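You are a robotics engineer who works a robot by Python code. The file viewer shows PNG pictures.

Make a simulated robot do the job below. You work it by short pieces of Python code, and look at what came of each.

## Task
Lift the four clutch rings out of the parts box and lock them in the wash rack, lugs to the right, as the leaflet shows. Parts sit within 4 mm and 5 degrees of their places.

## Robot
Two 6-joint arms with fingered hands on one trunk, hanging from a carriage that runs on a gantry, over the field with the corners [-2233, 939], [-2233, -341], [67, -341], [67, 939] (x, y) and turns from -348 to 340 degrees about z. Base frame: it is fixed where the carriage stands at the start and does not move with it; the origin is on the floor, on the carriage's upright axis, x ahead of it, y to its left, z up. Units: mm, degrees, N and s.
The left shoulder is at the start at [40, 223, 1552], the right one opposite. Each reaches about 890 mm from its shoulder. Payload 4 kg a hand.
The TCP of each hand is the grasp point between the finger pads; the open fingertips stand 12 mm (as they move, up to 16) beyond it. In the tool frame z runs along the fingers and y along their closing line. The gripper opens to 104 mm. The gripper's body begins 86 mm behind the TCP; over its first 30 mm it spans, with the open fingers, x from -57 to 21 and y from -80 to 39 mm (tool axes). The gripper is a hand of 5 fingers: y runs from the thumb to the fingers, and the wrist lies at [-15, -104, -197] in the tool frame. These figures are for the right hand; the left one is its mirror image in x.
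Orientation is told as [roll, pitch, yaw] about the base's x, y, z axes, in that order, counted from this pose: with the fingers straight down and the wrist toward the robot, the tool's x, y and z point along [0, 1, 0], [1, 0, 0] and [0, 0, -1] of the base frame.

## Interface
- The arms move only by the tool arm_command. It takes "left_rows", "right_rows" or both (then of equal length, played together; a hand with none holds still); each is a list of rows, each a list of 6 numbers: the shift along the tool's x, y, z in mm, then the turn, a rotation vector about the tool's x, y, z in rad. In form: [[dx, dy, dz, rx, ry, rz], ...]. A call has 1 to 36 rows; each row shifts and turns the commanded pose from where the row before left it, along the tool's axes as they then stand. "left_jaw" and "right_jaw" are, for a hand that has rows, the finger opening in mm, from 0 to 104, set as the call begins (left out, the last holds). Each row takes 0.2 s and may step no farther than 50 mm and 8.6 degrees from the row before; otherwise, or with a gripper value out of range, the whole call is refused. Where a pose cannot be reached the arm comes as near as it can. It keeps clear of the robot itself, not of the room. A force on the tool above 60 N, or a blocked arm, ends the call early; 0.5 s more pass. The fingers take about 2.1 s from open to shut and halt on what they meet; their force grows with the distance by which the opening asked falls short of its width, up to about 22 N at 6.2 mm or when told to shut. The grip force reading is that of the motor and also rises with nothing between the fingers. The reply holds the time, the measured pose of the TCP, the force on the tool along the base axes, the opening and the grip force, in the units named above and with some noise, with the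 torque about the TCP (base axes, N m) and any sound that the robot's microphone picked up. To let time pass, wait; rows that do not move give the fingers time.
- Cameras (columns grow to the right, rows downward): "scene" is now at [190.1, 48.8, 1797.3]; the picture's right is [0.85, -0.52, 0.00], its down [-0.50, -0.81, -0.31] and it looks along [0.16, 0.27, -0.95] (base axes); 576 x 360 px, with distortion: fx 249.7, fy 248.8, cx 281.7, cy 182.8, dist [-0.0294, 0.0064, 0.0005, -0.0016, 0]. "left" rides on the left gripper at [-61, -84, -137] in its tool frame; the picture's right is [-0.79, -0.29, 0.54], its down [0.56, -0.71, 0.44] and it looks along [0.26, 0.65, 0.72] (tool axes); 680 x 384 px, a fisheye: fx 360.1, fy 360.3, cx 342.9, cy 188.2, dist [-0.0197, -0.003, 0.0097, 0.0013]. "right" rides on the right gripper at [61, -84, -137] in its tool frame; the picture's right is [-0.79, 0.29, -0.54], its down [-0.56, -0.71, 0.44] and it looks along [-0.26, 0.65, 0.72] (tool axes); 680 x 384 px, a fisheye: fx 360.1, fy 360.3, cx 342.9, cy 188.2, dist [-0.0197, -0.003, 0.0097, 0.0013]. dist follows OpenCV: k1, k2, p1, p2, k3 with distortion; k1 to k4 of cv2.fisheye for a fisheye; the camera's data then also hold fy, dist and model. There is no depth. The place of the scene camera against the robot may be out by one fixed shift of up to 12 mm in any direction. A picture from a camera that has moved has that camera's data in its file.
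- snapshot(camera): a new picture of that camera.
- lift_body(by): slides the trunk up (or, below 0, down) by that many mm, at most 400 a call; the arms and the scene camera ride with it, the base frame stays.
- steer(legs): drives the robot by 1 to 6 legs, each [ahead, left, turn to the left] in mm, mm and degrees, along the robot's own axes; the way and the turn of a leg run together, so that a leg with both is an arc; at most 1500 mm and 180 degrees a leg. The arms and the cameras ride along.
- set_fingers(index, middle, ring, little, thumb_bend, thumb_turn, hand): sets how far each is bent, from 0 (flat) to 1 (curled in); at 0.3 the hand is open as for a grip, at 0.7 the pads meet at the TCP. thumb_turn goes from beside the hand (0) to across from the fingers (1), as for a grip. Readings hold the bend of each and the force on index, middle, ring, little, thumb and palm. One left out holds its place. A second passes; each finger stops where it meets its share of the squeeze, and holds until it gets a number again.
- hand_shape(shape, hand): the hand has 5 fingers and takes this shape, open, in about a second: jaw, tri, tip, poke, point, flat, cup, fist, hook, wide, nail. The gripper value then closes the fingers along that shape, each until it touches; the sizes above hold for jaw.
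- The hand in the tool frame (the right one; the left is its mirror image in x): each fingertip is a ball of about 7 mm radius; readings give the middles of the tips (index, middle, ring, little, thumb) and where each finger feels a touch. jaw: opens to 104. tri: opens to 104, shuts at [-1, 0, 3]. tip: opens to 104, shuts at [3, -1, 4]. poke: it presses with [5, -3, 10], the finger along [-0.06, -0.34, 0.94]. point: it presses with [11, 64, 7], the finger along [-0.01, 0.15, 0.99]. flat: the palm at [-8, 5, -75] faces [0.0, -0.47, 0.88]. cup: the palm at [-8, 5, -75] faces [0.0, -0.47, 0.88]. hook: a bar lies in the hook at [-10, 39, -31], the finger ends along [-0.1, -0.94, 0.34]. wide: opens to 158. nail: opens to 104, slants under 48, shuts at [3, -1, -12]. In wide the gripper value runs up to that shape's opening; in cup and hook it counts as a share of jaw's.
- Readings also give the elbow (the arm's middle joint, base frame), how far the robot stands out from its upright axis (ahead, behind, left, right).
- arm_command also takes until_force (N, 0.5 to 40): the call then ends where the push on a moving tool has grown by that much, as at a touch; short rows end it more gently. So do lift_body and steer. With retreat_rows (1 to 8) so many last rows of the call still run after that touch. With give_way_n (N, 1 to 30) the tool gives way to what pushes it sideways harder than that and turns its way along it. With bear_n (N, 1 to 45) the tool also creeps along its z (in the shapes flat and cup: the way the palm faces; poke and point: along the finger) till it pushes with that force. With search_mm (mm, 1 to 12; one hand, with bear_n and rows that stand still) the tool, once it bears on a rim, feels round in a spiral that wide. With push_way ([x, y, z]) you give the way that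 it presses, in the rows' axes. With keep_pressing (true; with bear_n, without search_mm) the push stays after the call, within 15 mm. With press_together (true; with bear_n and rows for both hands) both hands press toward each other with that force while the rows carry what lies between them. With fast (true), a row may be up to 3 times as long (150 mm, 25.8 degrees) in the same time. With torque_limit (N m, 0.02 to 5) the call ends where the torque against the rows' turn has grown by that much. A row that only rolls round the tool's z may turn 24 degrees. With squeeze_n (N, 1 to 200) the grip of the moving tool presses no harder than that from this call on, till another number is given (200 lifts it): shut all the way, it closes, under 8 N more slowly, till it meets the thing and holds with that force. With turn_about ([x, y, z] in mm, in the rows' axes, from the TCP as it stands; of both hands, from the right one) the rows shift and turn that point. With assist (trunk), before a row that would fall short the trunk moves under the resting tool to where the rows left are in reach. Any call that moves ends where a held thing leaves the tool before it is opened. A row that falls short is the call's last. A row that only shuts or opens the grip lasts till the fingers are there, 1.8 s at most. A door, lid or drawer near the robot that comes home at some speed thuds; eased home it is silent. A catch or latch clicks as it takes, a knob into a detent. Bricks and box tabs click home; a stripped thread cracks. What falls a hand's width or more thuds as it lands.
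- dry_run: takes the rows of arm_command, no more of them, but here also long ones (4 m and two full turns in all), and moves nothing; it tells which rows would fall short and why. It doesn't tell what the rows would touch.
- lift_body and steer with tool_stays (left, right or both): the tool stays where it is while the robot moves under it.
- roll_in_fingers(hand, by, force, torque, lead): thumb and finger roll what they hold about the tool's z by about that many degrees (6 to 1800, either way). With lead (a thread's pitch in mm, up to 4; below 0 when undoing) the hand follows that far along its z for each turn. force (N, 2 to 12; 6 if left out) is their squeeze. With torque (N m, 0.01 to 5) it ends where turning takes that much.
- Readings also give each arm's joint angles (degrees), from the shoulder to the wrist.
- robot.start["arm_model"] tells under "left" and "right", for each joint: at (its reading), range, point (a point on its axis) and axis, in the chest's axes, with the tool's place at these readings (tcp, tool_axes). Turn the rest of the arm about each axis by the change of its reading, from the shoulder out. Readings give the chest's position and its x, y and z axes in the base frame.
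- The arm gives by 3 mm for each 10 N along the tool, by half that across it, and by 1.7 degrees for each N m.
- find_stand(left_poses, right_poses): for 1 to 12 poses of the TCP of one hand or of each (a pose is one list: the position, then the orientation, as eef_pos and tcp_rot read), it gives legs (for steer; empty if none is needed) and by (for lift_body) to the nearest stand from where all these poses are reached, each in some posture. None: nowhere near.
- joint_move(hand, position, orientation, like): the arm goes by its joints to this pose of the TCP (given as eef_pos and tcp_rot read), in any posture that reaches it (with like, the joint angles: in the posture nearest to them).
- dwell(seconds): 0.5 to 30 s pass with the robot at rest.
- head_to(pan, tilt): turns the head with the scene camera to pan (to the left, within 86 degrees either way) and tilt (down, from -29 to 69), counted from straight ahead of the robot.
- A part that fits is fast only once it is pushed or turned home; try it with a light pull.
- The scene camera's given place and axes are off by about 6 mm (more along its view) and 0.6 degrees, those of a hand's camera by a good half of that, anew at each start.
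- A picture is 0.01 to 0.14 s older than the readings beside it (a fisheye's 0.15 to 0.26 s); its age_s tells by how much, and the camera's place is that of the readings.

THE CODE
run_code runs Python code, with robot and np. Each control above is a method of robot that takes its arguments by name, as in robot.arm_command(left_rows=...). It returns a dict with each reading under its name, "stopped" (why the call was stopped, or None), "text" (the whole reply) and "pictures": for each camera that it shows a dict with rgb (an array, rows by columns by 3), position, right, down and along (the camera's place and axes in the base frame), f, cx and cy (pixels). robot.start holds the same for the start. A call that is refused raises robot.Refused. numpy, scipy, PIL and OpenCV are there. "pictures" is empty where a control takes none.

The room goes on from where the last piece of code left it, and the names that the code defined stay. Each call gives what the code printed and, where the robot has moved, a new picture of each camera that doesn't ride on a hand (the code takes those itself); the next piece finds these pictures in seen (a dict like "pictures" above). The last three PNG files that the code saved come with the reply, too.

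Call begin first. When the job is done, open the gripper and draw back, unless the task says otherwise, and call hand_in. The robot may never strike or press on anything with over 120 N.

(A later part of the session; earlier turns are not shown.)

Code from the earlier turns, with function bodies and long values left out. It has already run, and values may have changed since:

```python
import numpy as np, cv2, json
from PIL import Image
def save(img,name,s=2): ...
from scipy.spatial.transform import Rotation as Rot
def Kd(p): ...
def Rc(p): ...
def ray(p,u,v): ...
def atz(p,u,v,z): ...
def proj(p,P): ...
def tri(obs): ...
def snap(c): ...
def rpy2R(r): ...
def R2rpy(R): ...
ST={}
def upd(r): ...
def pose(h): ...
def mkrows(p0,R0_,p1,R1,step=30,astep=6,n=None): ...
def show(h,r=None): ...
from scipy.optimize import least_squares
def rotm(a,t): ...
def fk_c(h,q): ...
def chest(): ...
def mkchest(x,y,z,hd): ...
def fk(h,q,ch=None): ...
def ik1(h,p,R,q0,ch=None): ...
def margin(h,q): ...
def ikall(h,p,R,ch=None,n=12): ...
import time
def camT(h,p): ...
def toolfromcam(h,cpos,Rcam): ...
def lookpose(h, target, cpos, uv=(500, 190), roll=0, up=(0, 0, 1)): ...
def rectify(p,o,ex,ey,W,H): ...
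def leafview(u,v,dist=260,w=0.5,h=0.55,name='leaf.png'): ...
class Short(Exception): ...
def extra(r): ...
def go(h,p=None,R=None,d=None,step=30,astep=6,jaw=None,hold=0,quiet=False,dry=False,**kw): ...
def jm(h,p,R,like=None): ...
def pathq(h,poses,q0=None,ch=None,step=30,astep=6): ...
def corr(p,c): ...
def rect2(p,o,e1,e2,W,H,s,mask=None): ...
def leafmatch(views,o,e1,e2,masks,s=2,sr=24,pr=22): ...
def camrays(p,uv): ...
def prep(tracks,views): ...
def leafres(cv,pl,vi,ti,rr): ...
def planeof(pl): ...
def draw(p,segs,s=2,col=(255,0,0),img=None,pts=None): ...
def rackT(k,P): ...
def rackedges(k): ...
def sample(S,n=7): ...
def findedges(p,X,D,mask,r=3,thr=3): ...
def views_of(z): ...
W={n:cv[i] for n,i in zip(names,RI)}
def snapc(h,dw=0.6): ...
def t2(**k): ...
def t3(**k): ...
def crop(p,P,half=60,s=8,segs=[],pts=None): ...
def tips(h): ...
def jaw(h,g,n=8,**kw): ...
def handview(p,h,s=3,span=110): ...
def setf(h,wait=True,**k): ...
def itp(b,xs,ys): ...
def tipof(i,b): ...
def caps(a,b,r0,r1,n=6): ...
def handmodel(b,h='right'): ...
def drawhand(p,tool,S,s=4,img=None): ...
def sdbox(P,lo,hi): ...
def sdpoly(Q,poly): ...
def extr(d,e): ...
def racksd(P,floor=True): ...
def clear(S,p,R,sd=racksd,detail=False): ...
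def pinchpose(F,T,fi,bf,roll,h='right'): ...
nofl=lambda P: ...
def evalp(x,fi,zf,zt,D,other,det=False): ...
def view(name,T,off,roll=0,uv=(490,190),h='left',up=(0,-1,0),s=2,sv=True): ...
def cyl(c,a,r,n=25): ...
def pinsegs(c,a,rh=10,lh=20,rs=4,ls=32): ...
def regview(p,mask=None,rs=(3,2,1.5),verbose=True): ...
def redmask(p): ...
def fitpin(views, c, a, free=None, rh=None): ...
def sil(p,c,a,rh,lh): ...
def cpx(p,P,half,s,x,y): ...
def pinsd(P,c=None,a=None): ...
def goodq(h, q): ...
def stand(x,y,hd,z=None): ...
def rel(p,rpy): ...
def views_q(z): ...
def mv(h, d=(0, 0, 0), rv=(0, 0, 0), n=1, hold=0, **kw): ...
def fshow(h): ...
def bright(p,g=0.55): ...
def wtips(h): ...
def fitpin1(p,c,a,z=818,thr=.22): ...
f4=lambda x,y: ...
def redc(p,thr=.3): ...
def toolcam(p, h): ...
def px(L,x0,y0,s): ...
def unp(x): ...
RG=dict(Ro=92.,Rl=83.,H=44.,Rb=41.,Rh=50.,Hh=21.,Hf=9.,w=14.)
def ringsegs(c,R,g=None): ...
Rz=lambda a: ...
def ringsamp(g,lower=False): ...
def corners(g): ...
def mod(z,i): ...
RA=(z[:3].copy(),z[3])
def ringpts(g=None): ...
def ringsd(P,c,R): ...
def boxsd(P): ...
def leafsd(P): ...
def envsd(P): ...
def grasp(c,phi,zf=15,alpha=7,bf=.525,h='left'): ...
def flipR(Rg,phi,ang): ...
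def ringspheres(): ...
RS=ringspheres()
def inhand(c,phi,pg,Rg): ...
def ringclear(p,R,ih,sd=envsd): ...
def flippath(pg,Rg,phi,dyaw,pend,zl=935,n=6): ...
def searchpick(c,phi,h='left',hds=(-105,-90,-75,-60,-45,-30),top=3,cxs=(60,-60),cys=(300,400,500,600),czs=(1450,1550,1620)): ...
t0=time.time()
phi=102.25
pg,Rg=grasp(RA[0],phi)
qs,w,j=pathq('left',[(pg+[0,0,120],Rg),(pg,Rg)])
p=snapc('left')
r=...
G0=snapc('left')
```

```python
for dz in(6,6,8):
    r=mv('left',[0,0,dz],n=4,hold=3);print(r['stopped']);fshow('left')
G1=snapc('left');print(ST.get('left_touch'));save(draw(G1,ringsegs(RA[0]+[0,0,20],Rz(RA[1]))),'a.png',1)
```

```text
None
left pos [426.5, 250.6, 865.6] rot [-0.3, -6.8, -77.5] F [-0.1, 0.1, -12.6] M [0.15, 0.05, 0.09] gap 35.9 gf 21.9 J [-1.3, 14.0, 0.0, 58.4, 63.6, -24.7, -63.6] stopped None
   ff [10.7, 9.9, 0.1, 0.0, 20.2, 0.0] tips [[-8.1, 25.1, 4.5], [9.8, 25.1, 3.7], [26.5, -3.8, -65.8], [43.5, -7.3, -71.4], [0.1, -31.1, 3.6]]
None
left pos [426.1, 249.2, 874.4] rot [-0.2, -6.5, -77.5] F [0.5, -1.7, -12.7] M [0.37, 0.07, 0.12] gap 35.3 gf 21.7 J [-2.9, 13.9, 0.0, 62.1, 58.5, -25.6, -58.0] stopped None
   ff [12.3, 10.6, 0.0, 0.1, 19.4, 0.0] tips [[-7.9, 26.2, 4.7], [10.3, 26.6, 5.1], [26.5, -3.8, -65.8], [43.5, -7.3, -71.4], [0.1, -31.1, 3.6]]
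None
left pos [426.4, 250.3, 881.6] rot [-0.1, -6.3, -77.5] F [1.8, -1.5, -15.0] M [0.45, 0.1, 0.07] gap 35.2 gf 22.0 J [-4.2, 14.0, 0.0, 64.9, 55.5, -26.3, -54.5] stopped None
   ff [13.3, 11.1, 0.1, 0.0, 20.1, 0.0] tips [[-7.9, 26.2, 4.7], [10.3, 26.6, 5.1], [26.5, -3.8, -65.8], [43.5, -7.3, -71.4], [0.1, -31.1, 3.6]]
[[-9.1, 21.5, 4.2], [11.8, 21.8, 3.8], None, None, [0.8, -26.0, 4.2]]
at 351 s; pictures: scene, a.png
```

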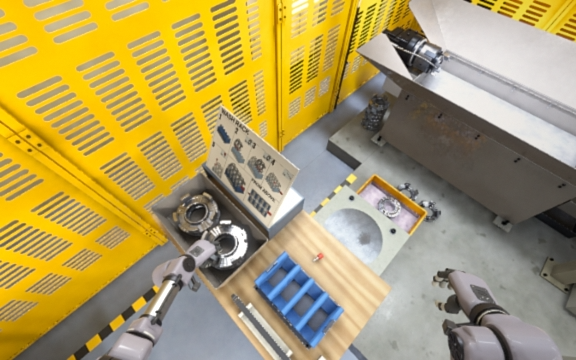

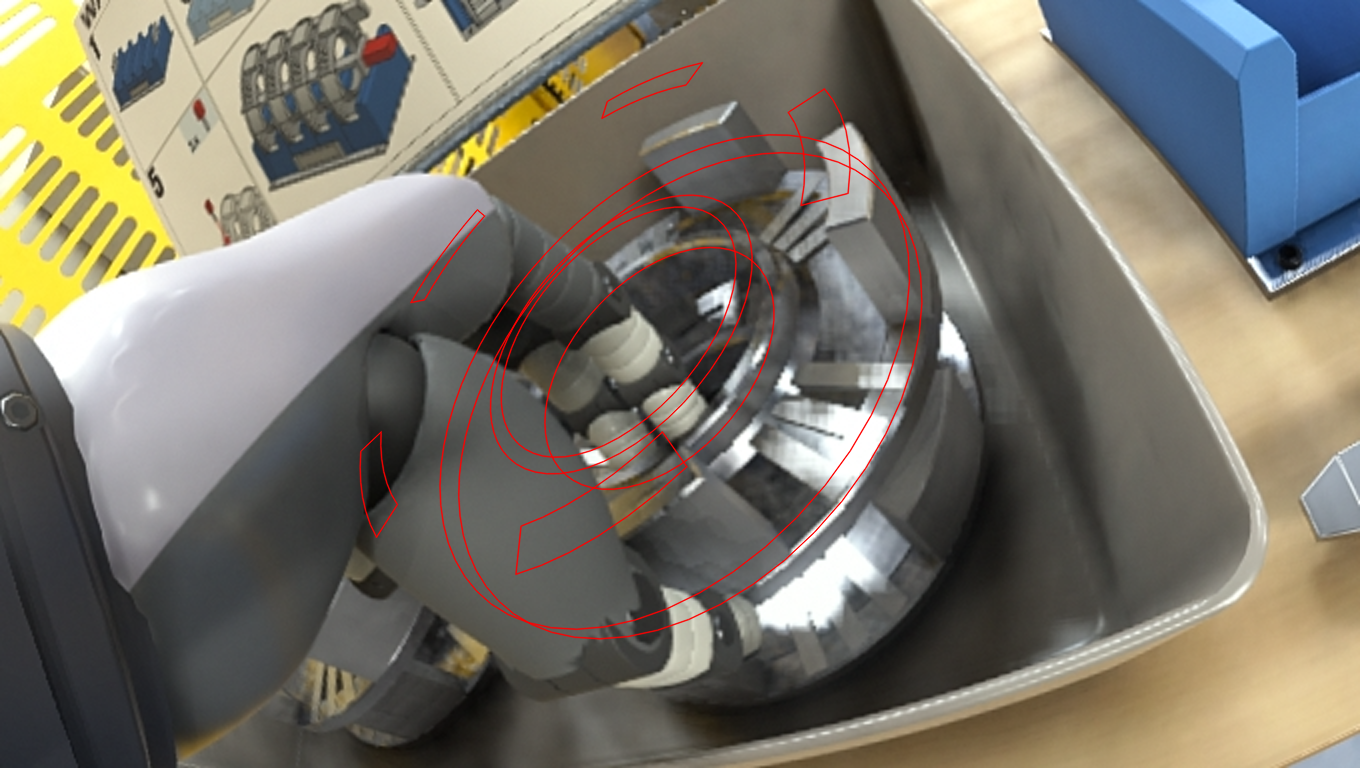

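```python
def handmask(p,h,tool=None,b=None,grow=3):
    S=handmodel(b if b is not None else [.55,.55,.95,.96,.51],h);S.pop('wrist');A=np.concatenate(list(S.values()));tool=tool or p['tool']
    X=A[:,:3]@tool[1].T+tool[0];u=proj(p,X);d=np.linalg.norm(X-p['position'],axis=1);m=np.ones((384,680),np.uint8)
    for uu,dd,r in zip(u,d,A[:,3]): cv2.circle(m,(int(uu[0]),int(uu[1])),int(360*r/dd)+grow,0,-1)
    return m
def ringpnp(p,c,R,L,s=2,x0=0,y0=0):
    # L: list of (lug index, side, radius key, u, v)
    X=np.array([[RG[rk]*np.cos(np.radians(72*k+sd*RG['w'])),RG[rk]*np.sin(np.radians(72*k+sd*RG['w'])),44] for k,sd,rk,u,v in L]);o_=px([l[3:] for l in L],x0,y0,s)
    f=lambda x:np.r_[(proj(p,X@(Rot.from_rotvec(x[3:]).as_matrix()@R).T+c+x[:3])-o_).ravel(),x[:3]/30,x[3:]/.3]
    r=least_squares(f,np.zeros(6),x_scale='jac');print('pnp rms',np.std(r.fun[:-6]).round(2));return c+r.x[:3],Rot.from_rotvec(r.x[3:]).as_matrix()@R
def ringedge(views,c,R,rs=(3,2,1.5),prior=(5,.05)):
    X0,D0=ringsamp(RG);x=np.zeros(6)
    def mod(x): R1=Rot.from_rotvec(x[3:]).as_matrix()@R;return X0@R1.T+c+x[:3],D0@R1.T
    for r_ in rs:
        E=[findedges(p,*mod(x),m,r=r_,thr=4) for p,m in views]
        def f(x):
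            out=np.concatenate([(((proj(p,mod(x)[0])-u)*nn).sum(1))[ok] for (p,m),(u,nn,ok) in zip(views,E)])
            return np.r_[np.sign(out)*np.sqrt(np.log1p((out/.6)**2))*.6,x[:3]/prior[0],x[3:]/prior[1]]
        s=least_squares(f,x,x_scale='jac');x=s.x
    return c+x[:3],Rot.from_rotvec(x[3:]).as_matrix()@R
R_=Rz(102.25)
for k in range(5): print(k,(proj(G0,corners(RG)[2*k:2*k+2]@R_.T+RA[0])*2).round().tolist())
c0,Rr0=ringpnp(G0,RA[0],R_,[(0,1,'Ro',710,487),(0,1,'Rl',688,453),(1,-1,'Ro',866,208),(1,-1,'Rl',820,218),(1,1,'Ro',843,101),(1,1,'Rl',806,123),(2,-1,'Ro',718,72),(2,-1,'Rl',704,91),(2,1,'Rl',613,126)])
c0,Rr0=ringedge([(G0,handmask(G0,'left'))],c0,Rr0)
c1r,Rr1=ringpnp(G1,RA[0],R_,[(0,1,'Ro',704,474),(1,-1,'Ro',871,217),(1,-1,'Rl',826,229),(1,1,'Ro',854,122),(1,1,'Rl',818,144),(2,-1,'Ro',737,102),(2,-1,'Rl',724,121),(2,1,'Rl',640,157)])
c1r,Rr1=ringedge([(G1,handmask(G1,'left'))],c1r,Rr1)
def ringinfo(p,c,R,h='left'):
    P,Rt=p['tool'];T=(np.array([[-8,25.5,4.5],[10,25.5,4],[0,-31,3.6]])@Rt.T+P-c)@R
    print('centre',c.round(1),'axis',R[:,2].round(3),'tilt',np.degrees(np.arccos(R[2,2])).round(1),'tips in ring',T.round(1).tolist())
ringinfo(G0,c0,Rr0);ringinfo(G1,c1r,Rr1)
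Image.fromarray(np.hstack([draw(G0,ringsegs(c0,Rr0))[:,400:1100],draw(G1,ringsegs(c1r,Rr1))[:,400:1100]])).save('a.png')
```

```text
0 [[517.0, 577.0], [690.0, 469.0]]
1 [[854.0, 195.0], [830.0, 90.0]]
2 [[707.0, 65.0], [611.0, 104.0]]
3 [[480.0, 212.0], [413.0, 305.0]]
4 [[362.0, 453.0], [377.0, 540.0]]
pnp rms 0.87
pnp rms 0.45
centre [441.9 186.5 844.8] axis [0.   0.01 1.  ] tilt 0.8 tips in ring [[38.5, 8.0, 16.1], [38.7, -10.0, 16.7], [94.8, 0.2, 10.8]]
centre [439.7 191.3 856. ] axis [ 0.03 -0.1   0.99] tilt 6.0 tips in ring [[36.9, 8.7, 20.2], [37.1, -9.3, 20.8], [92.4, 0.9, 9.1]]
at 351 s; pictures: a.png
```

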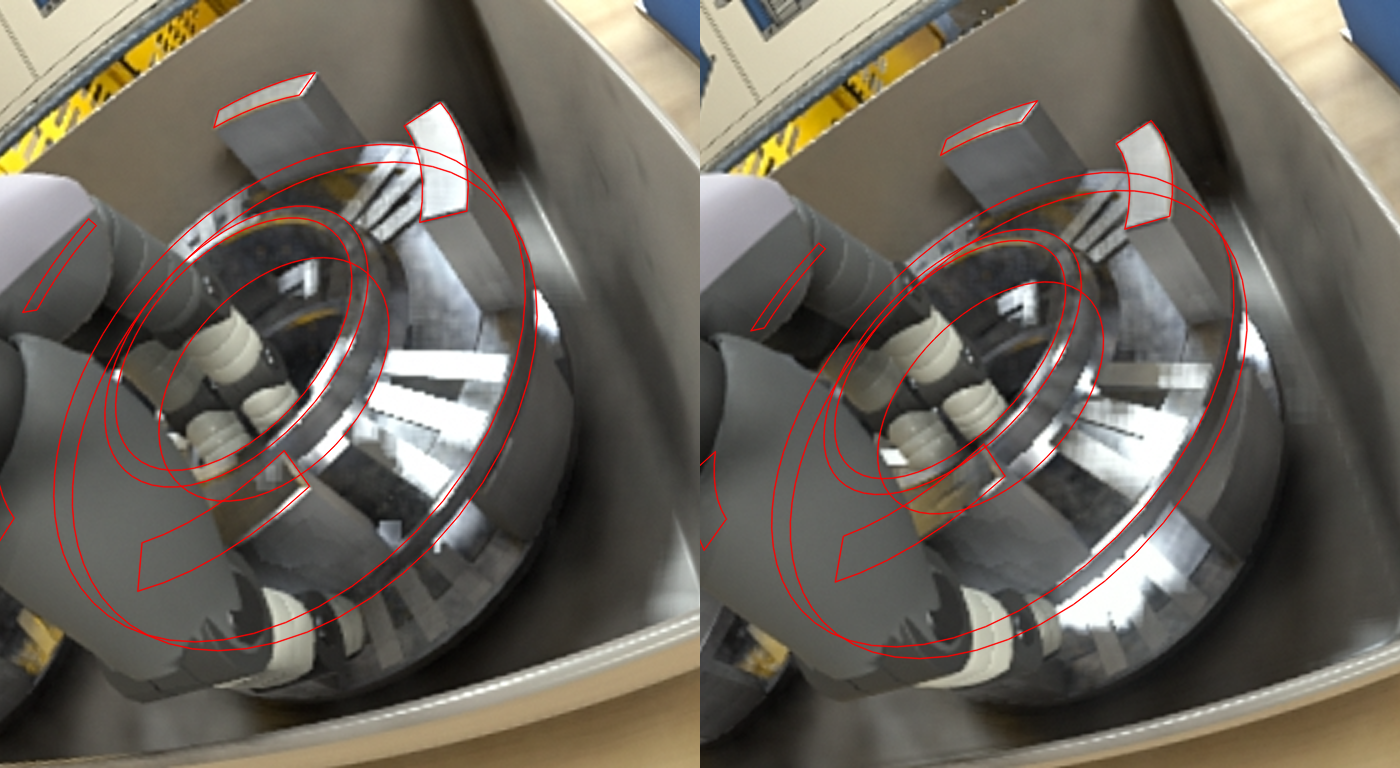

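```python
r=mv('left',[0.5,-1,-18],n=6,hold=3);print(r['stopped']);fshow('left')
for i in range(4):
    if ST['left_contact_force'][2]<-2: r=mv('left',[0,0,-1.5],n=1,hold=3);show('left')
jaw('left',60,n=6);fshow('left')
G2=snapc('left');save(draw(G2,ringsegs(c0,Rr0)),'a.png',1)
```

```text
None
left pos [428.7, 249.9, 867.0] rot [-0.1, -6.8, -77.7] F [-1.3, 2.9, -6.1] M [0.18, 0.06, 0.0] gap 34.1 gf 21.4 J [-1.3, 14.1, 0.0, 58.7, 63.2, -25.0, -63.2] stopped None
   ff [9.5, 9.7, 0.0, 0.0, 21.1, 0.0] tips [[-8.2, 24.1, 4.0], [9.9, 24.3, 4.3], [26.5, -3.8, -65.8], [43.5, -7.3, -71.4], [0.1, -31.1, 3.6]]
left pos [428.7, 249.8, 866.8] rot [-0.1, -6.8, -77.7] F [-2.5, 2.3, -4.3] M [0.19, 0.05, 0.0] gap 34.2 gf 21.8 J [-1.2, 14.1, 0.0, 58.6, 63.2, -25.0, -63.3] stopped None
left pos [428.8, 249.7, 866.5] rot [-0.2, -6.8, -77.7] F [-3.4, 4.3, 0.0] M [0.23, 0.08, 0.01] gap 34.5 gf 21.7 J [-1.1, 14.1, 0.0, 58.5, 63.3, -25.0, -63.4] stopped None
left pos [429.5, 249.3, 867.6] rot [-0.3, -6.8, -77.6] F [0.9, -0.6, 0.4] M [0.02, -0.02, 0.03] gap 60.0 gf 0.0 J [-1.4, 14.1, 0.0, 58.9, 62.7, -25.0, -62.6] stopped None
   ff [0.0, 0.0, 0.1, 0.0, 0.1, 0.1] tips [[-8.2, 37.1, 3.9], [9.6, 36.6, 3.9], [25.7, -7.5, -55.1], [41.7, -10.0, -61.8], [0.0, -38.1, 2.4]]
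at 358 s; pictures: scene, a.png
```

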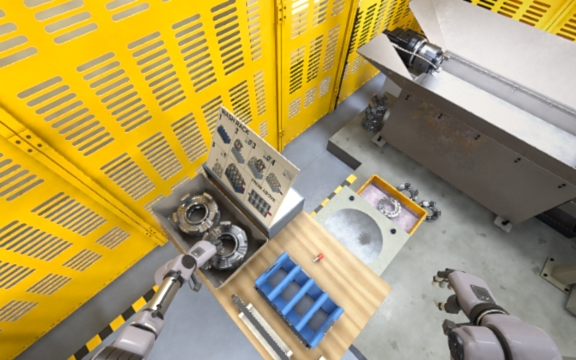

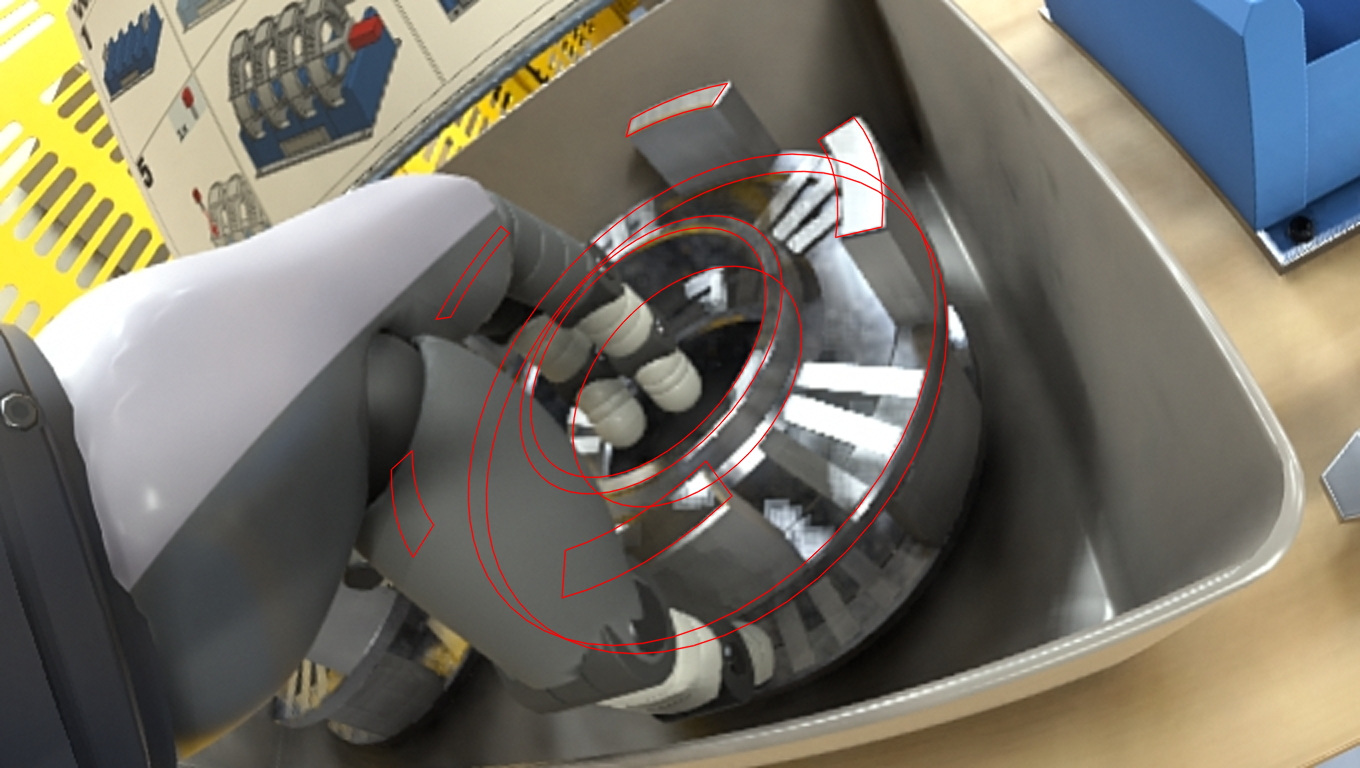

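```python
def lugsides(c,R):
    S=[]
    for k in range(5):
        for sg in(-1,1):
            a=np.radians(72*k+sg*RG['w']);S.append(np.array([[88.6*np.cos(a),88.6*np.sin(a),z_] for z_ in(9,44)])@R.T+c)
    t=np.radians(np.arange(0,361,6.));S.append(np.c_[88.6*np.cos(t),88.6*np.sin(t),9+0*t]@R.T+c);return S
go('left',d=[0,0,70],step=10)
view('b4',[442,215,845],[10,250,170],roll=10,sv=False)
p=W.get('b4',W['b2'])
Image.fromarray(draw(bright(p,.7),lugsides([442.5,186,802],Rz(66.25)),s=3)[:,800:]).save('a.png')
Image.fromarray(draw(bright(W['b2'],.7),lugsides([442.5,186,805],Rz(66.25))+lugsides([638.3,189.3,805],Rz(31.2)),s=3)[:,900:]).save('b.png')
Image.fromarray(draw(bright(G1,.7),lugsides([442,186.5,801],Rz(66.25)),s=3)[:,700:1700]).save('c.png')
```

```text
left pos [426.4, 248.6, 931.4] rot [-0.3, -6.7, -77.6] F [-0.2, -0.2, 1.1] M [0.01, 0.05, -0.02] gap 60.0 gf 0.1 J [-10.1, 15.1, 0.0, 79.5, 44.1, -31.0, -39.6] stopped None
no path [516. 349. 904.] [-22. -21. -64.] [  10.   33.    0.   19.  133.  -56. -107.] 18.23537279254072 24.2284968872101
at 360 s; pictures: scene, a.png, b.png, c.png
```

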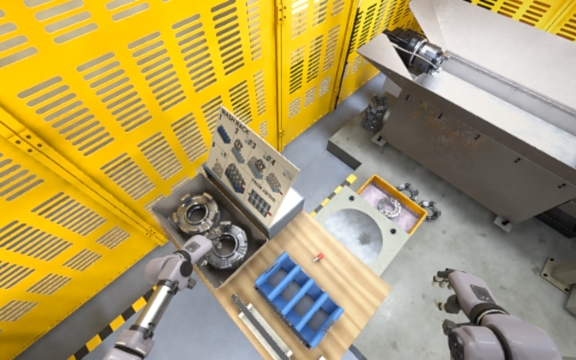

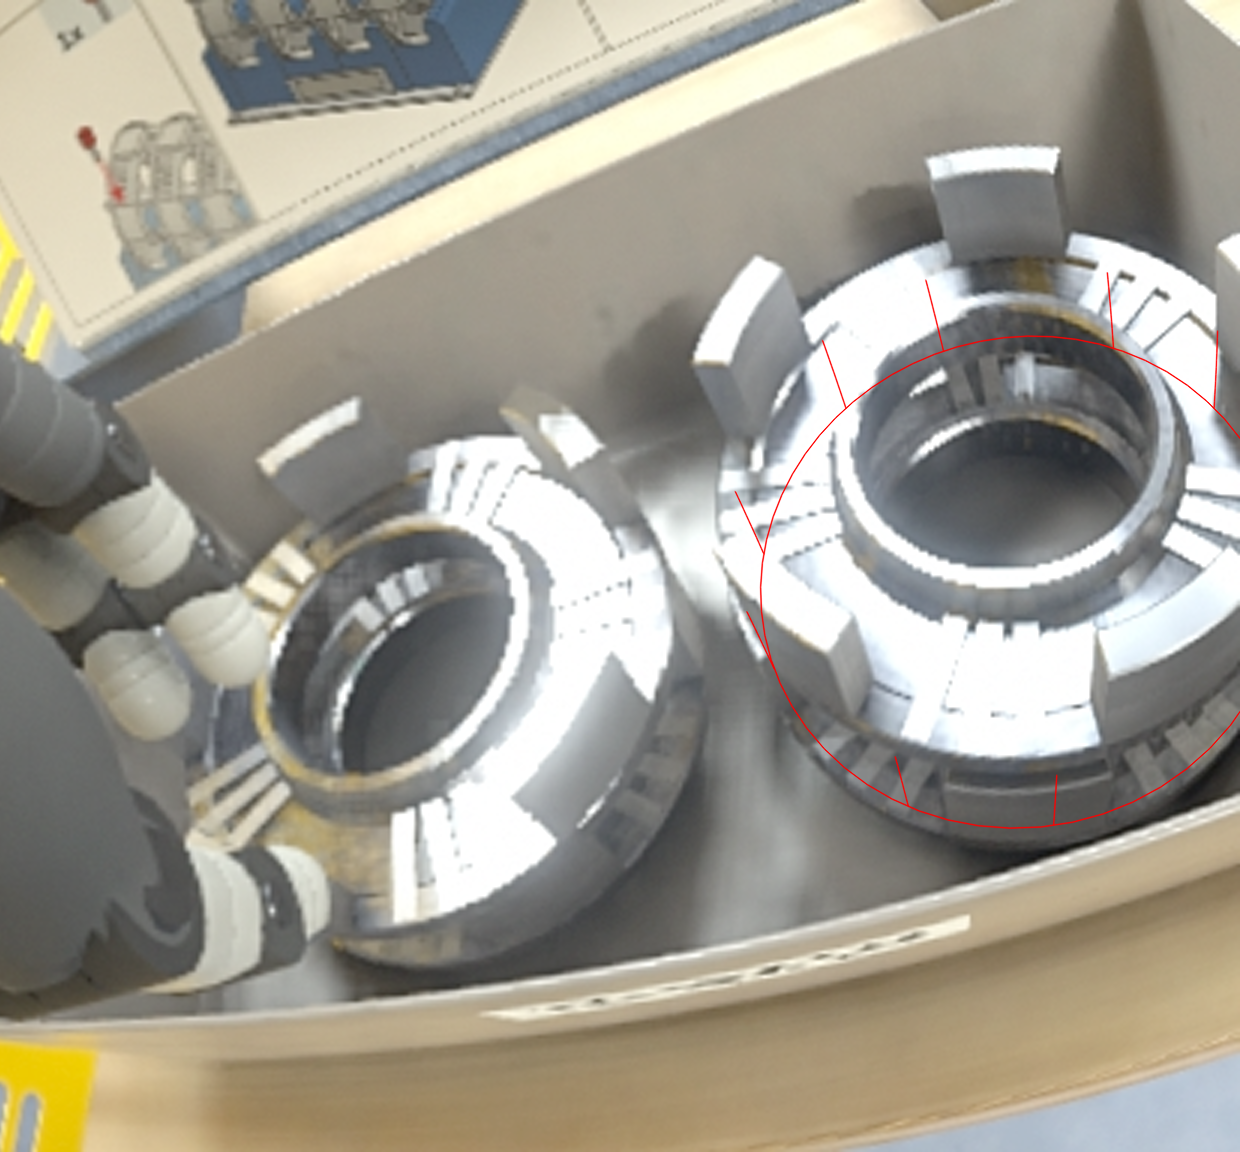

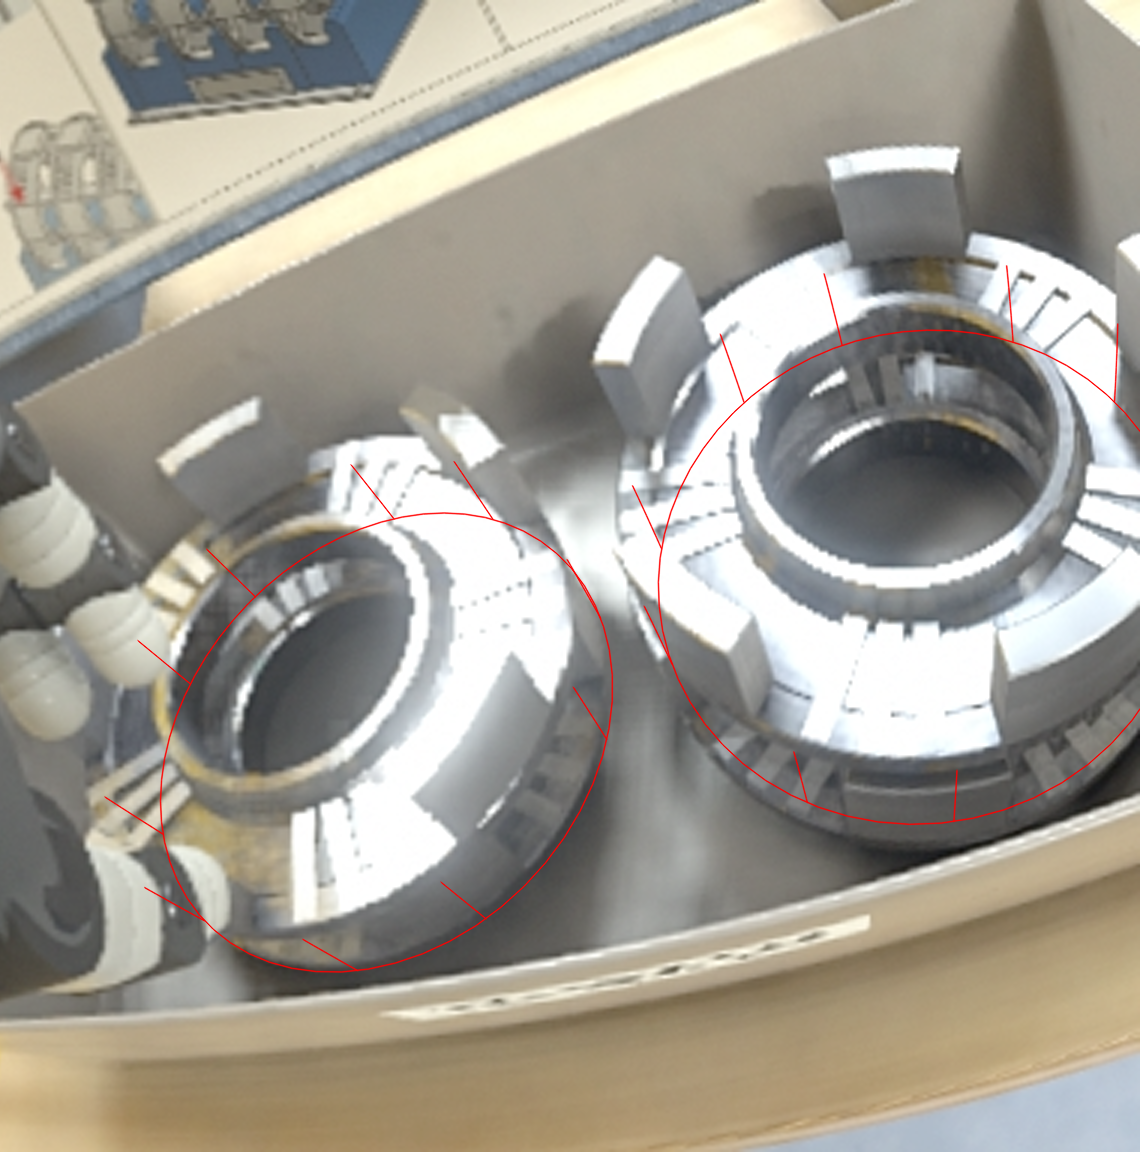

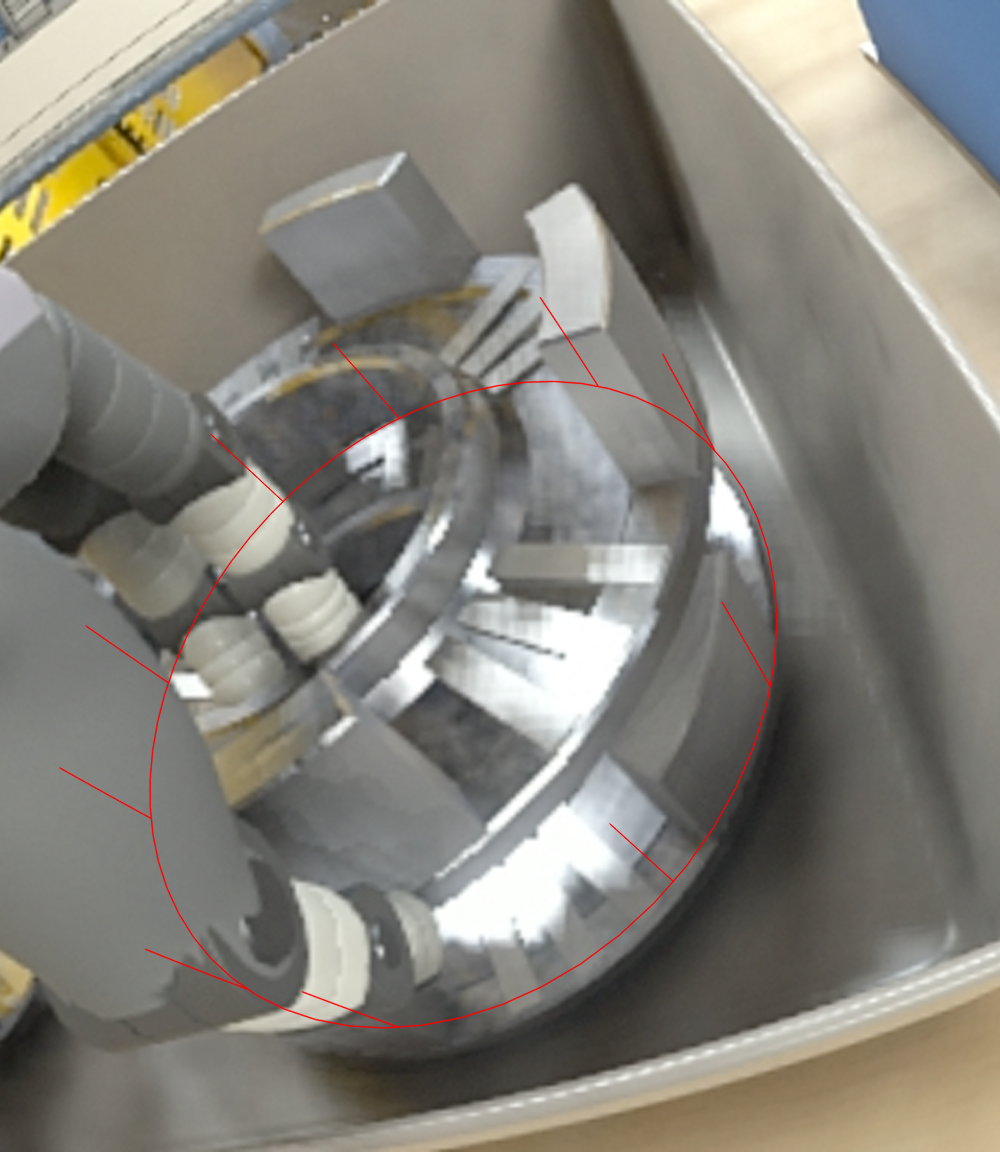

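```python
def ringsurf():
    t=np.radians(np.arange(0,360,1.5));L=[np.c_[r*np.cos(t),r*np.sin(t),z_+0*t] for r,z_ in((88.6,0),(88.6,9),(49.5,21),(44.5,0))]
    a=np.radians([72*k+d for k in range(5) for d in np.linspace(-14.4,14.4,13)])
    for r in(88.6,77.3): L.append(np.c_[r*np.cos(a),r*np.sin(a),44+0*a])
    a=np.radians([72*k+d for k in range(5) for d in(-14.4,14.4)])
    for r,z_ in[(88.6,z_) for z_ in(15,22,29,36)]+[(r,44) for r in(80,83,86)]: L.append(np.c_[r*np.cos(a),r*np.sin(a),z_+0*a])
    return np.concatenate(L)
RSF=ringsurf()
def tiltpose(cl,phi,th,rho,low=None,zfloor=804.5):
    # ring gripped at lug direction phi, tilted by th, far bottom edge at rho from cl; rests on low (c,R) or on the floor
    e=np.array([np.cos(np.radians(phi)),np.sin(np.radians(phi)),0]);R=Rot.from_rotvec(np.radians(th)*np.array([e[1],-e[0],0])).as_matrix()@Rz(phi)
    c=np.r_[(cl-e*rho)[:2],0]+R[:,0]*88.6;X=RSF@R.T+c
    if low is None: return c+[0,0,zfloor-X[:,2].min()],R
    Y=RSF@low[1].T+low[0];z_=low[0][2]+50
    for i in range(60):
        d=min(ringsd(X+[0,0,z_],*low).min(),ringsd(Y,c+[0,0,z_],R).min())
        if d<.05: break
        z_-=max(d,.1)
    return c+[0,0,z_],R
LA=(np.array([442.5,189.5,802]),Rz(75))
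for th in(0,15,30,45,60,75,85):
    row=[]
    for rho in(88,80,72,64,56):
        c,R=tiltpose(LA[0],75,th,rho,LA);X=RSF@R.T+c
        row.append('%d: z%.0f w%.0f'%(rho,(c-R[:,0]*88.6)[2],boxsd(X[X[:,2]>812]).min()))
    print(th,' | '.join(row))
```

```text
0 88: z846 w20 | 80: z846 w14 | 72: z846 w6 | 64: z846 w-1 | 56: z846 w-1
15 88: z844 w22 | 80: z845 w24 | 72: z840 w19 | 64: z828 w9 | 56: z830 w1
30 88: z843 w14 | 80: z843 w22 | 72: z838 w26 | 64: z826 w21 | 56: z819 w15
45 88: z840 w3 | 80: z842 w11 | 72: z839 w18 | 64: z831 w24 | 56: z823 w18
60 88: z836 w-1 | 80: z841 w1 | 72: z841 w9 | 64: z835 w15 | 56: z830 w22
75 88: z825 w-1 | 80: z840 w-1 | 72: z841 w1 | 64: z839 w8 | 56: z835 w15
85 88: z811 w-1 | 80: z840 w-0 | 72: z841 w-1 | 64: z841 w3 | 56: z838 w10
at 360 s; pictures: none, as the robot has not moved
```

```python
def graspih(zf=11,alpha=4):
    pg,Rg=grasp(np.zeros(3),0,zf,alpha);return inhand(np.zeros(3),0,pg,Rg)
def toolfor(c,R,ih): Rt=R@ih[1].T;return c-Rt@ih[0],Rt
IH=graspih();print(IH)
RHO=lambda th:np.interp(th,[0,15,30,45,60,75,90],[88.6,85,79,71,63,58,56])
TP=[toolfor(*tiltpose(LA[0],75,th,RHO(th),LA),IH) for th in(0,15,30,45,60,75)]
def tiltq(TP,hds,cxs,cys,czs,h='left',extra_=[],top=8):
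    out=[]
    for hd in hds:
      for cx in cxs:
        for cy in cys:
          for cz in czs:
            ch=mkchest(cx,cy,cz,hd);q=np.array([0,20,0,70,40,-50,-50.]);m=99;qs=[]
            for k,(p,R) in enumerate(TP):
                qn,e=ik1(h,p,R,q,ch);m=min(m,goodq(h,qn)) if e<1 and (k==0 or np.abs(qn-q).max()<50) else -99;q=qn;qs.append(q.round())
                if m<0: break
            if m>0: out.append((round(m,1),hd,cx,cy,cz,qs[0],qs[len(qs)//2],qs[-2],qs[-1]))
    out.sort(key=lambda t:-t[0])
    for t in out[:top]: print(*t)
    return out
e_=toolfor(*tiltpose(LA[0],75,88,56,LA),IH)
TPx=TP+[(e_[0]+[0,0,90],e_[1])]
for p,R in TPx: print(p.round(),R2rpy(R).round(),round(clear(handmodel([.55,.55,.95,.96,.51],'left'),p,R,envsd)))
o_=tiltq(TPx,(-105,-90,-75,-60,-45,-30,-15),(60,-40,-140),(100,200,300,400,500),(1450,1530,1610))
```

```text
(array([ 0.71, 65.24, 17.49]), array([[-0.  , -1.  ,  0.  ],
       [-1.  ,  0.  ,  0.07],
       [-0.07,  0.  , -1.  ]]))
[459. 254. 859.] [   0.   -4. -105.] 1
[458. 249. 897.] [  -0.   11. -105.] 20
[454. 237. 932.] [   0.   26. -105.] 50
[449. 218. 957.] [   0.   41. -105.] 88
[443. 193. 975.] [   0.   56. -105.] 77
[434. 160. 989.] [  -0.   71. -105.] 56
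[ 425.  128. 1085.] [  -0.   84. -105.] 31
7.9 -75 -140 400 1530 [ -8.  42.   0.  54. 104. -45. -91.] [  3.  31.   0.  78.  29. -86. -36.] [ 35.  14.   0.  32. -10. -94. -39.] [  45.   11.    0.   25.  -22. -107.  -40.]
4.8 -60 -140 300 1530 [  2.  37.   0.  51.  91. -56. -96.] [  7.  21.   0.  79.  18. -89. -49.] [ 30.   5.   0.  43. -21. -96. -46.] [  37.    1.    0.   40.  -33. -110.  -48.]
4.2 -60 -40 200 1610 [  -8.   33.    0.   41.  105.  -52. -119.] [-15.  18.   0.  88.  16. -76. -45.] [  6.   1.   0.  62. -22. -93. -42.] [  11.   -3.    0.   66.  -36. -111.  -46.]
3.9 -45 -140 200 1530 [  21.   31.    0.   31.   79.  -68. -112.] [ 12.  14.   0.  76.  10. -90. -63.] [ 27.  -2.   0.  46. -31. -93. -55.] [  32.   -7.    0.   47.  -45. -107.  -57.]
3.7 -60 -40 300 1610 [  -2.   27.    0.   47.   90.  -48. -105.] [ -0.   9.   0.  77.   7. -80. -47.] [ 24.  -3.   0.  37. -26. -88. -36.] [  29.   -8.    0.   38.  -35. -106.  -37.]
2.6 -75 60 400 1610 [-20.  20.   0.  72.  78. -30. -81.] [ -6.   4.   0.  84.   2. -82. -30.] [ 22.  -5.   0.  42. -19. -95. -23.] [  30.   -7.    0.   39.  -26. -112.  -24.]
at 360 s; pictures: none, as the robot has not moved
```

```python
def tiltq(TP,hds,cxs,cys,czs,h='left',top=8,q00=None):
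    out=[]
    for hd in hds:
      for cx in cxs:
        for cy in cys:
          for cz in czs:
            ch=mkchest(cx,cy,cz,hd);q=np.array(q00 if q00 is not None else [0,20,0,70,0,-70,-50. if h=='left' else 80]);m=99;qs={}
            sg=1 if h=='left' else -1;sh=ch[0]+ch[1]@[40,223*sg,0]
            if max(np.linalg.norm(p+R@[15*sg,-104,-197]-sh) for p,R in TP)>670: continue
            mid=len(TP)//2
            for k in list(range(mid,len(TP)))+list(range(mid-1,-1,-1)):
                if k==mid-1: q=qs[mid]
                qn,e=ik1(h,*TP[k],q,ch);m=min(m,goodq(h,qn)) if e<1 and (k==mid or np.abs(qn-q).max()<50) else -99;q=qn;qs[k]=q.round()
                if m<0: break
            if m>0: out.append((round(m,1),hd,cx,cy,cz,qs[0],qs[mid],qs[len(TP)-2],qs[len(TP)-1]))
    out.sort(key=lambda t:-t[0])
    for t in out[:top]: print(h,*t)
    return out
TPx=TP+[(TP[-1][0]+[0,10,60],TP[-1][1])]
o_=tiltq(TPx,(-75,-60,-45,-30,-15,0,20),(60,-20,-100),(-300,-200,-100,0,100,200,300,400),(1430,1500,1560,1610))
o_=tiltq(TPx,(-45,-30,-15,0,15,30),(60,-20,-100),(300,400,500,600,700),(1430,1500,1560,1610),h='right')
```

```text
left 13.4 -30 60 -100 1560 [  -5.   39.    0.   40.   94.  -74. -134.] [-31.  29.   0. 106.  22. -74. -66.] [-20.  -1.   0.  96. -34. -86. -70.] [-23.   0.   0. 109. -32. -95. -75.]
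left 10.7 -30 60 -100 1500 [ -23.   49.    0.   68.  105.  -67. -119.] [-38.  40.   0. 118.  28. -78. -56.] [-22.  -1.   0. 108. -34. -95. -76.] [ -23.    1.    0.  119.  -33. -104.  -81.]
left 10.0 -60 -20 200 1610 [ -13.   32.    0.   49.  104.  -49. -115.] [-16.  16.   0.  90.  13. -77. -44.] [  4.  -0.   0.  65. -24. -94. -41.] [  -1.    0.    0.   81.  -24. -105.  -46.]
left 9.8 -75 -20 400 1610 [-11.  28.   0.  56.  95. -36. -95.] [ -2.  14.   0.  77.  12. -79. -33.] [ 30.   3.   0.  28. -15. -87. -27.] [  20.    4.    0.   56.  -14. -105.  -32.]
left 9.8 -45 -20 0 1560 [ -11.   41.    0.   42.  106.  -66. -128.] [-30.  33.   0. 103.  27. -74. -52.] [-13.   5.   0.  90. -24. -95. -58.] [ -15.    7.    0.  103.  -22. -105.  -62.]
left 9.7 -45 60 0 1610 [ -13.   34.    0.   37.  107.  -62. -137.] [-34.  20.   0. 100.  14. -68. -55.] [-19.  -4.   0.  85. -33. -86. -53.] [-23.  -3.   0. 100. -32. -95. -58.]
left 8.8 -45 60 0 1560 [ -30.   41.    0.   65.  111.  -53. -122.] [-39.  25.   0. 112.  17. -74. -50.] [-22.  -4.   0.  97. -33. -93. -58.] [ -24.   -4.    0.  110.  -33. -102.  -63.]
left 7.9 -60 -100 300 1560 [ -1.  33.   0.  53.  90. -53. -98.] [  4.  17.   0.  80.  14. -87. -48.] [ 26.   1.   0.  43. -22. -94. -43.] [  21.    2.    0.   62.  -23. -107.  -48.]
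right 23.9 0 60 700 1500 [ 11.   6.   0.  54. -35. -78. 115.] [ -2.  38.   0.  87.  42. -84. 103.] [  8.  50.   0.  54.  84. -84.  72.] [ -4.  60.   0.  73.  97. -80.  83.]
right 23.3 15 -20 600 1500 [ 12.   8.   0.  52. -28. -86. 125.] [-14.  44.   0.  95.  47. -78. 123.] [-20.  62.   0.  75. 107. -60.  86.] [-38.  81.   0.  86. 129. -46.  84.]
right 19.9 15 60 600 1560 [  3.   5.   0.  52. -30. -78. 131.] [-25.  40.   0.  96.  42. -67. 123.] [-29.  57.   0.  73. 109. -53.  76.] [-46.  75.   0.  87. 130. -40.  75.]
right 18.2 15 -20 700 1500 [ 12.  17.   0.  48. -20. -79. 121.] [-14.  54.   0.  82.  60. -69. 112.] [  8.  56.   0.  33.  96. -81.  62.] [-18.  71.   0.  60. 119. -70.  74.]
right 16.3 0 -20 700 1430 [ 23.   6.   0.  51. -35. -85. 109.] [ 15.  35.   0.  81.  38. -97. 100.] [ 25.  47.   0.  50.  75. -94.  77.] [ 17.  54.   0.  67.  85. -95.  89.]
right 14.8 0 60 700 1430 [  7.   7.   0.  72. -33. -90. 107.] [ -6.  48.   0.  99.  52. -88. 112.] [ -3.  61.   0.  71.  98. -81.  82.] [-14.  76.   0.  83. 113. -73.  87.]
right 14.3 15 -100 600 1430 [ 24.  10.   0.  48. -28. -91. 119.] [  3.  44.   0.  90.  47. -91. 120.] [ -4.  62.   0.  71. 100. -72.  94.] [-16.  77.   0.  82. 114. -64.  98.]
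right 12.2 15 60 700 1560 [  2.  15.   0.  48. -22. -72. 128.] [-27.  51.   0.  83.  58. -58. 112.] [  0.  53.   0.  27. 101. -77.  51.] [-31.  68.   0.  60. 126. -63.  63.]
at 360 s; pictures: none, as the robot has not moved
```

```python
def spin_of(R): return np.degrees(np.arctan2(R[1,0],R[0,0]))
OPENB=[.47,.47,.95,.96,.47]
def hoverfit(c,phi,h='left',dz=60,show_=None,rs=(5,3,2,1.5)):
    pg,Rg=toolfor(c,Rz(phi),IH);go(h,pg+[0,0,dz],Rg,quiet=True);p=snapc(h)
    c2,R2=ringedge([(p,handmask(p,h,b=OPENB))],c,Rz(phi),rs=rs,prior=(5,.02))
    print('ring',c2.round(1),'spin',spin_of(R2).round(1),'axis',R2[:,2].round(3))
    if show_: Image.fromarray(draw(p,ringsegs(c2,R2))).save(show_)
    return c2,spin_of(R2)
cA,sA=hoverfit(c0,102.25,dz=55,show_='a.png')
pg,Rg=toolfor(cA,Rz(sA),IH);print(pg,clear(handmodel(OPENB,'left'),pg,Rg,lambda P:np.minimum(ringsd(P,cA,Rz(sA)),envsd(P)),True))
qs,w,j=pathq('left',[(pg,Rg)]+[toolfor(np.array([442.5,190,cA[2]+2]),Rz(a),IH) for a in(93,84,75)]);print(qs[-1].round(),w,j)
```

```text
ring [439.5 188.  849.3] spin 101.7 axis [-0.  0.  1.]
[425.38 252.81 862.17] {'index': 6.5, 'middle': 6.5, 'ring': 2.1, 'little': 18.8, 'thumb': 0.9, 'palm': 40.0, 'wrist': 50.1}
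[  22.   20.    0.   21.   81.  -48. -110.] 3.2423162097444655 12.96728993766206
at 361 s; pictures: scene, a.png
```

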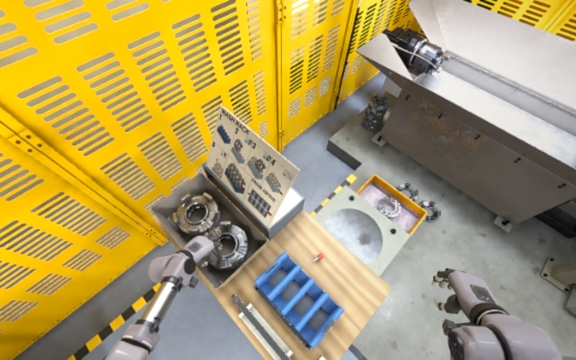

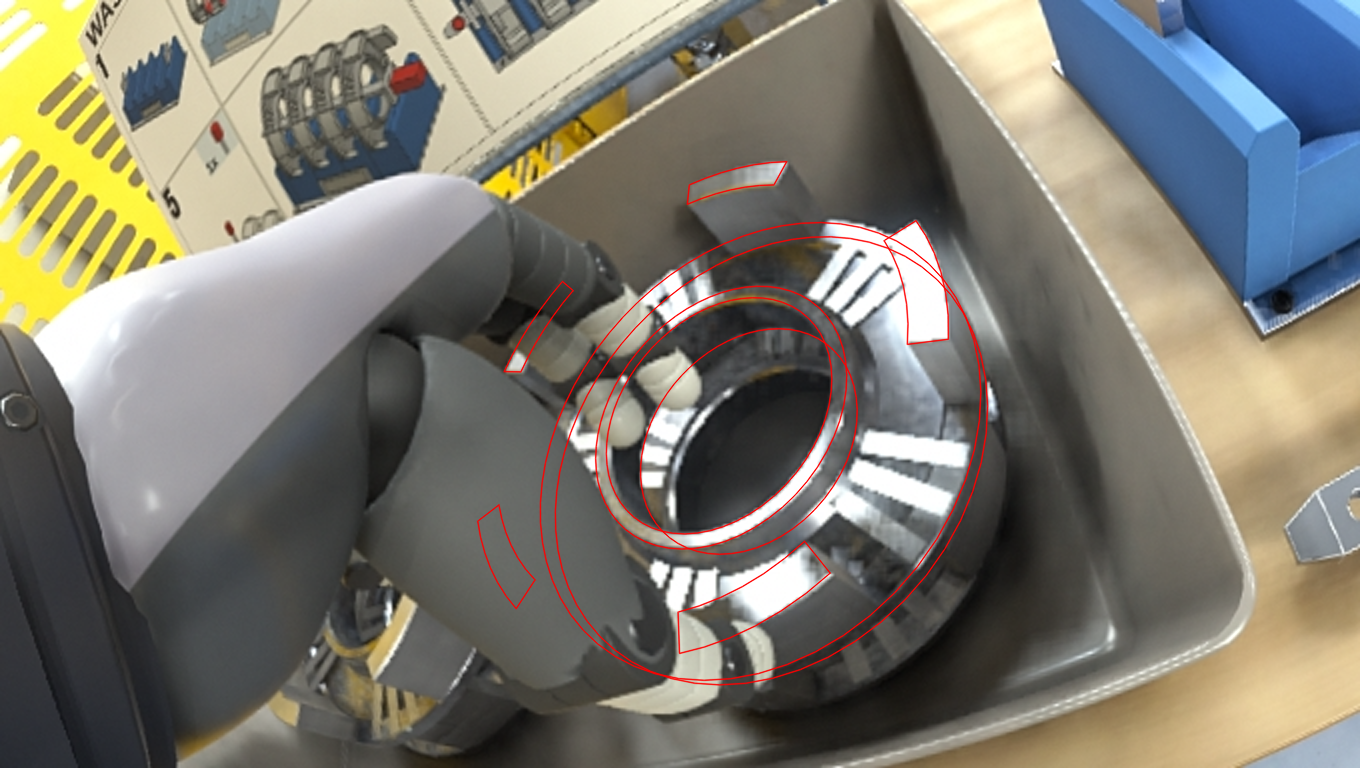

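```python
print(ST['chest position'],fk('left',ST['left_joint angles'])[0],ST['left_eef_pos'])
for J,zr in(([-10.6,15.3,0,80,44,-30.7,-39.7],929.5),([-0.7,14.1,0,57.1,65.4,-24.5,-65.6],861.9),([-4.2,14,0,64.9,55.5,-26.3,-54.5],881.6),([-1.4,14.1,0,58.9,62.7,-25,-62.6],867.6),([-10.1,15.1,0,79.5,44.1,-31,-39.6],931.4)):
    print(zr,'implied chest z',round(zr-fk_c('left',J)[0][2],1))
r=go('left',pg+[0,0,8],Rg,step=4,until_force=4);p=snapc('left');print(ST['chest position'],ST['left_eef_pos'])
c2,R2=ringedge([(p,handmask(p,'left',b=OPENB))],cA,Rz(sA),rs=(8,5,3,2,1.5),prior=(8,.02));ringinfo(p,c2,R2)
Image.fromarray(draw(p,ringsegs(c2,R2))).save('a.png')
```

```text
[-60.5, 422.1, 1610.0] [429.39 250.18 913.99] [429.2, 250.9, 913.5]
929.5 implied chest z 1606.2
861.9 implied chest z 1609.0
881.6 implied chest z 1609.2
867.6 implied chest z 1609.9
931.4 implied chest z 1609.1
left pos [424.5, 252.0, 869.6] rot [0.0, -4.2, -78.4] F [-0.5, -0.6, -0.7] M [0.02, 0.03, -0.04] gap 60.0 gf 0.0 J [-2.1, 13.2, 0.0, 61.0, 54.4, -26.9, -55.8] stopped None
[-60.5, 422.1, 1610.0] [424.2, 252.2, 869.5]
centre [441.4 189.4 848.6] axis [-0.01 -0.    1.  ] tilt 0.4 tips in ring [[39.1, 12.2, 18.3], [39.2, -5.8, 18.7], [95.6, 4.4, 15.2]]
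at 365 s; pictures: scene, a.png
```

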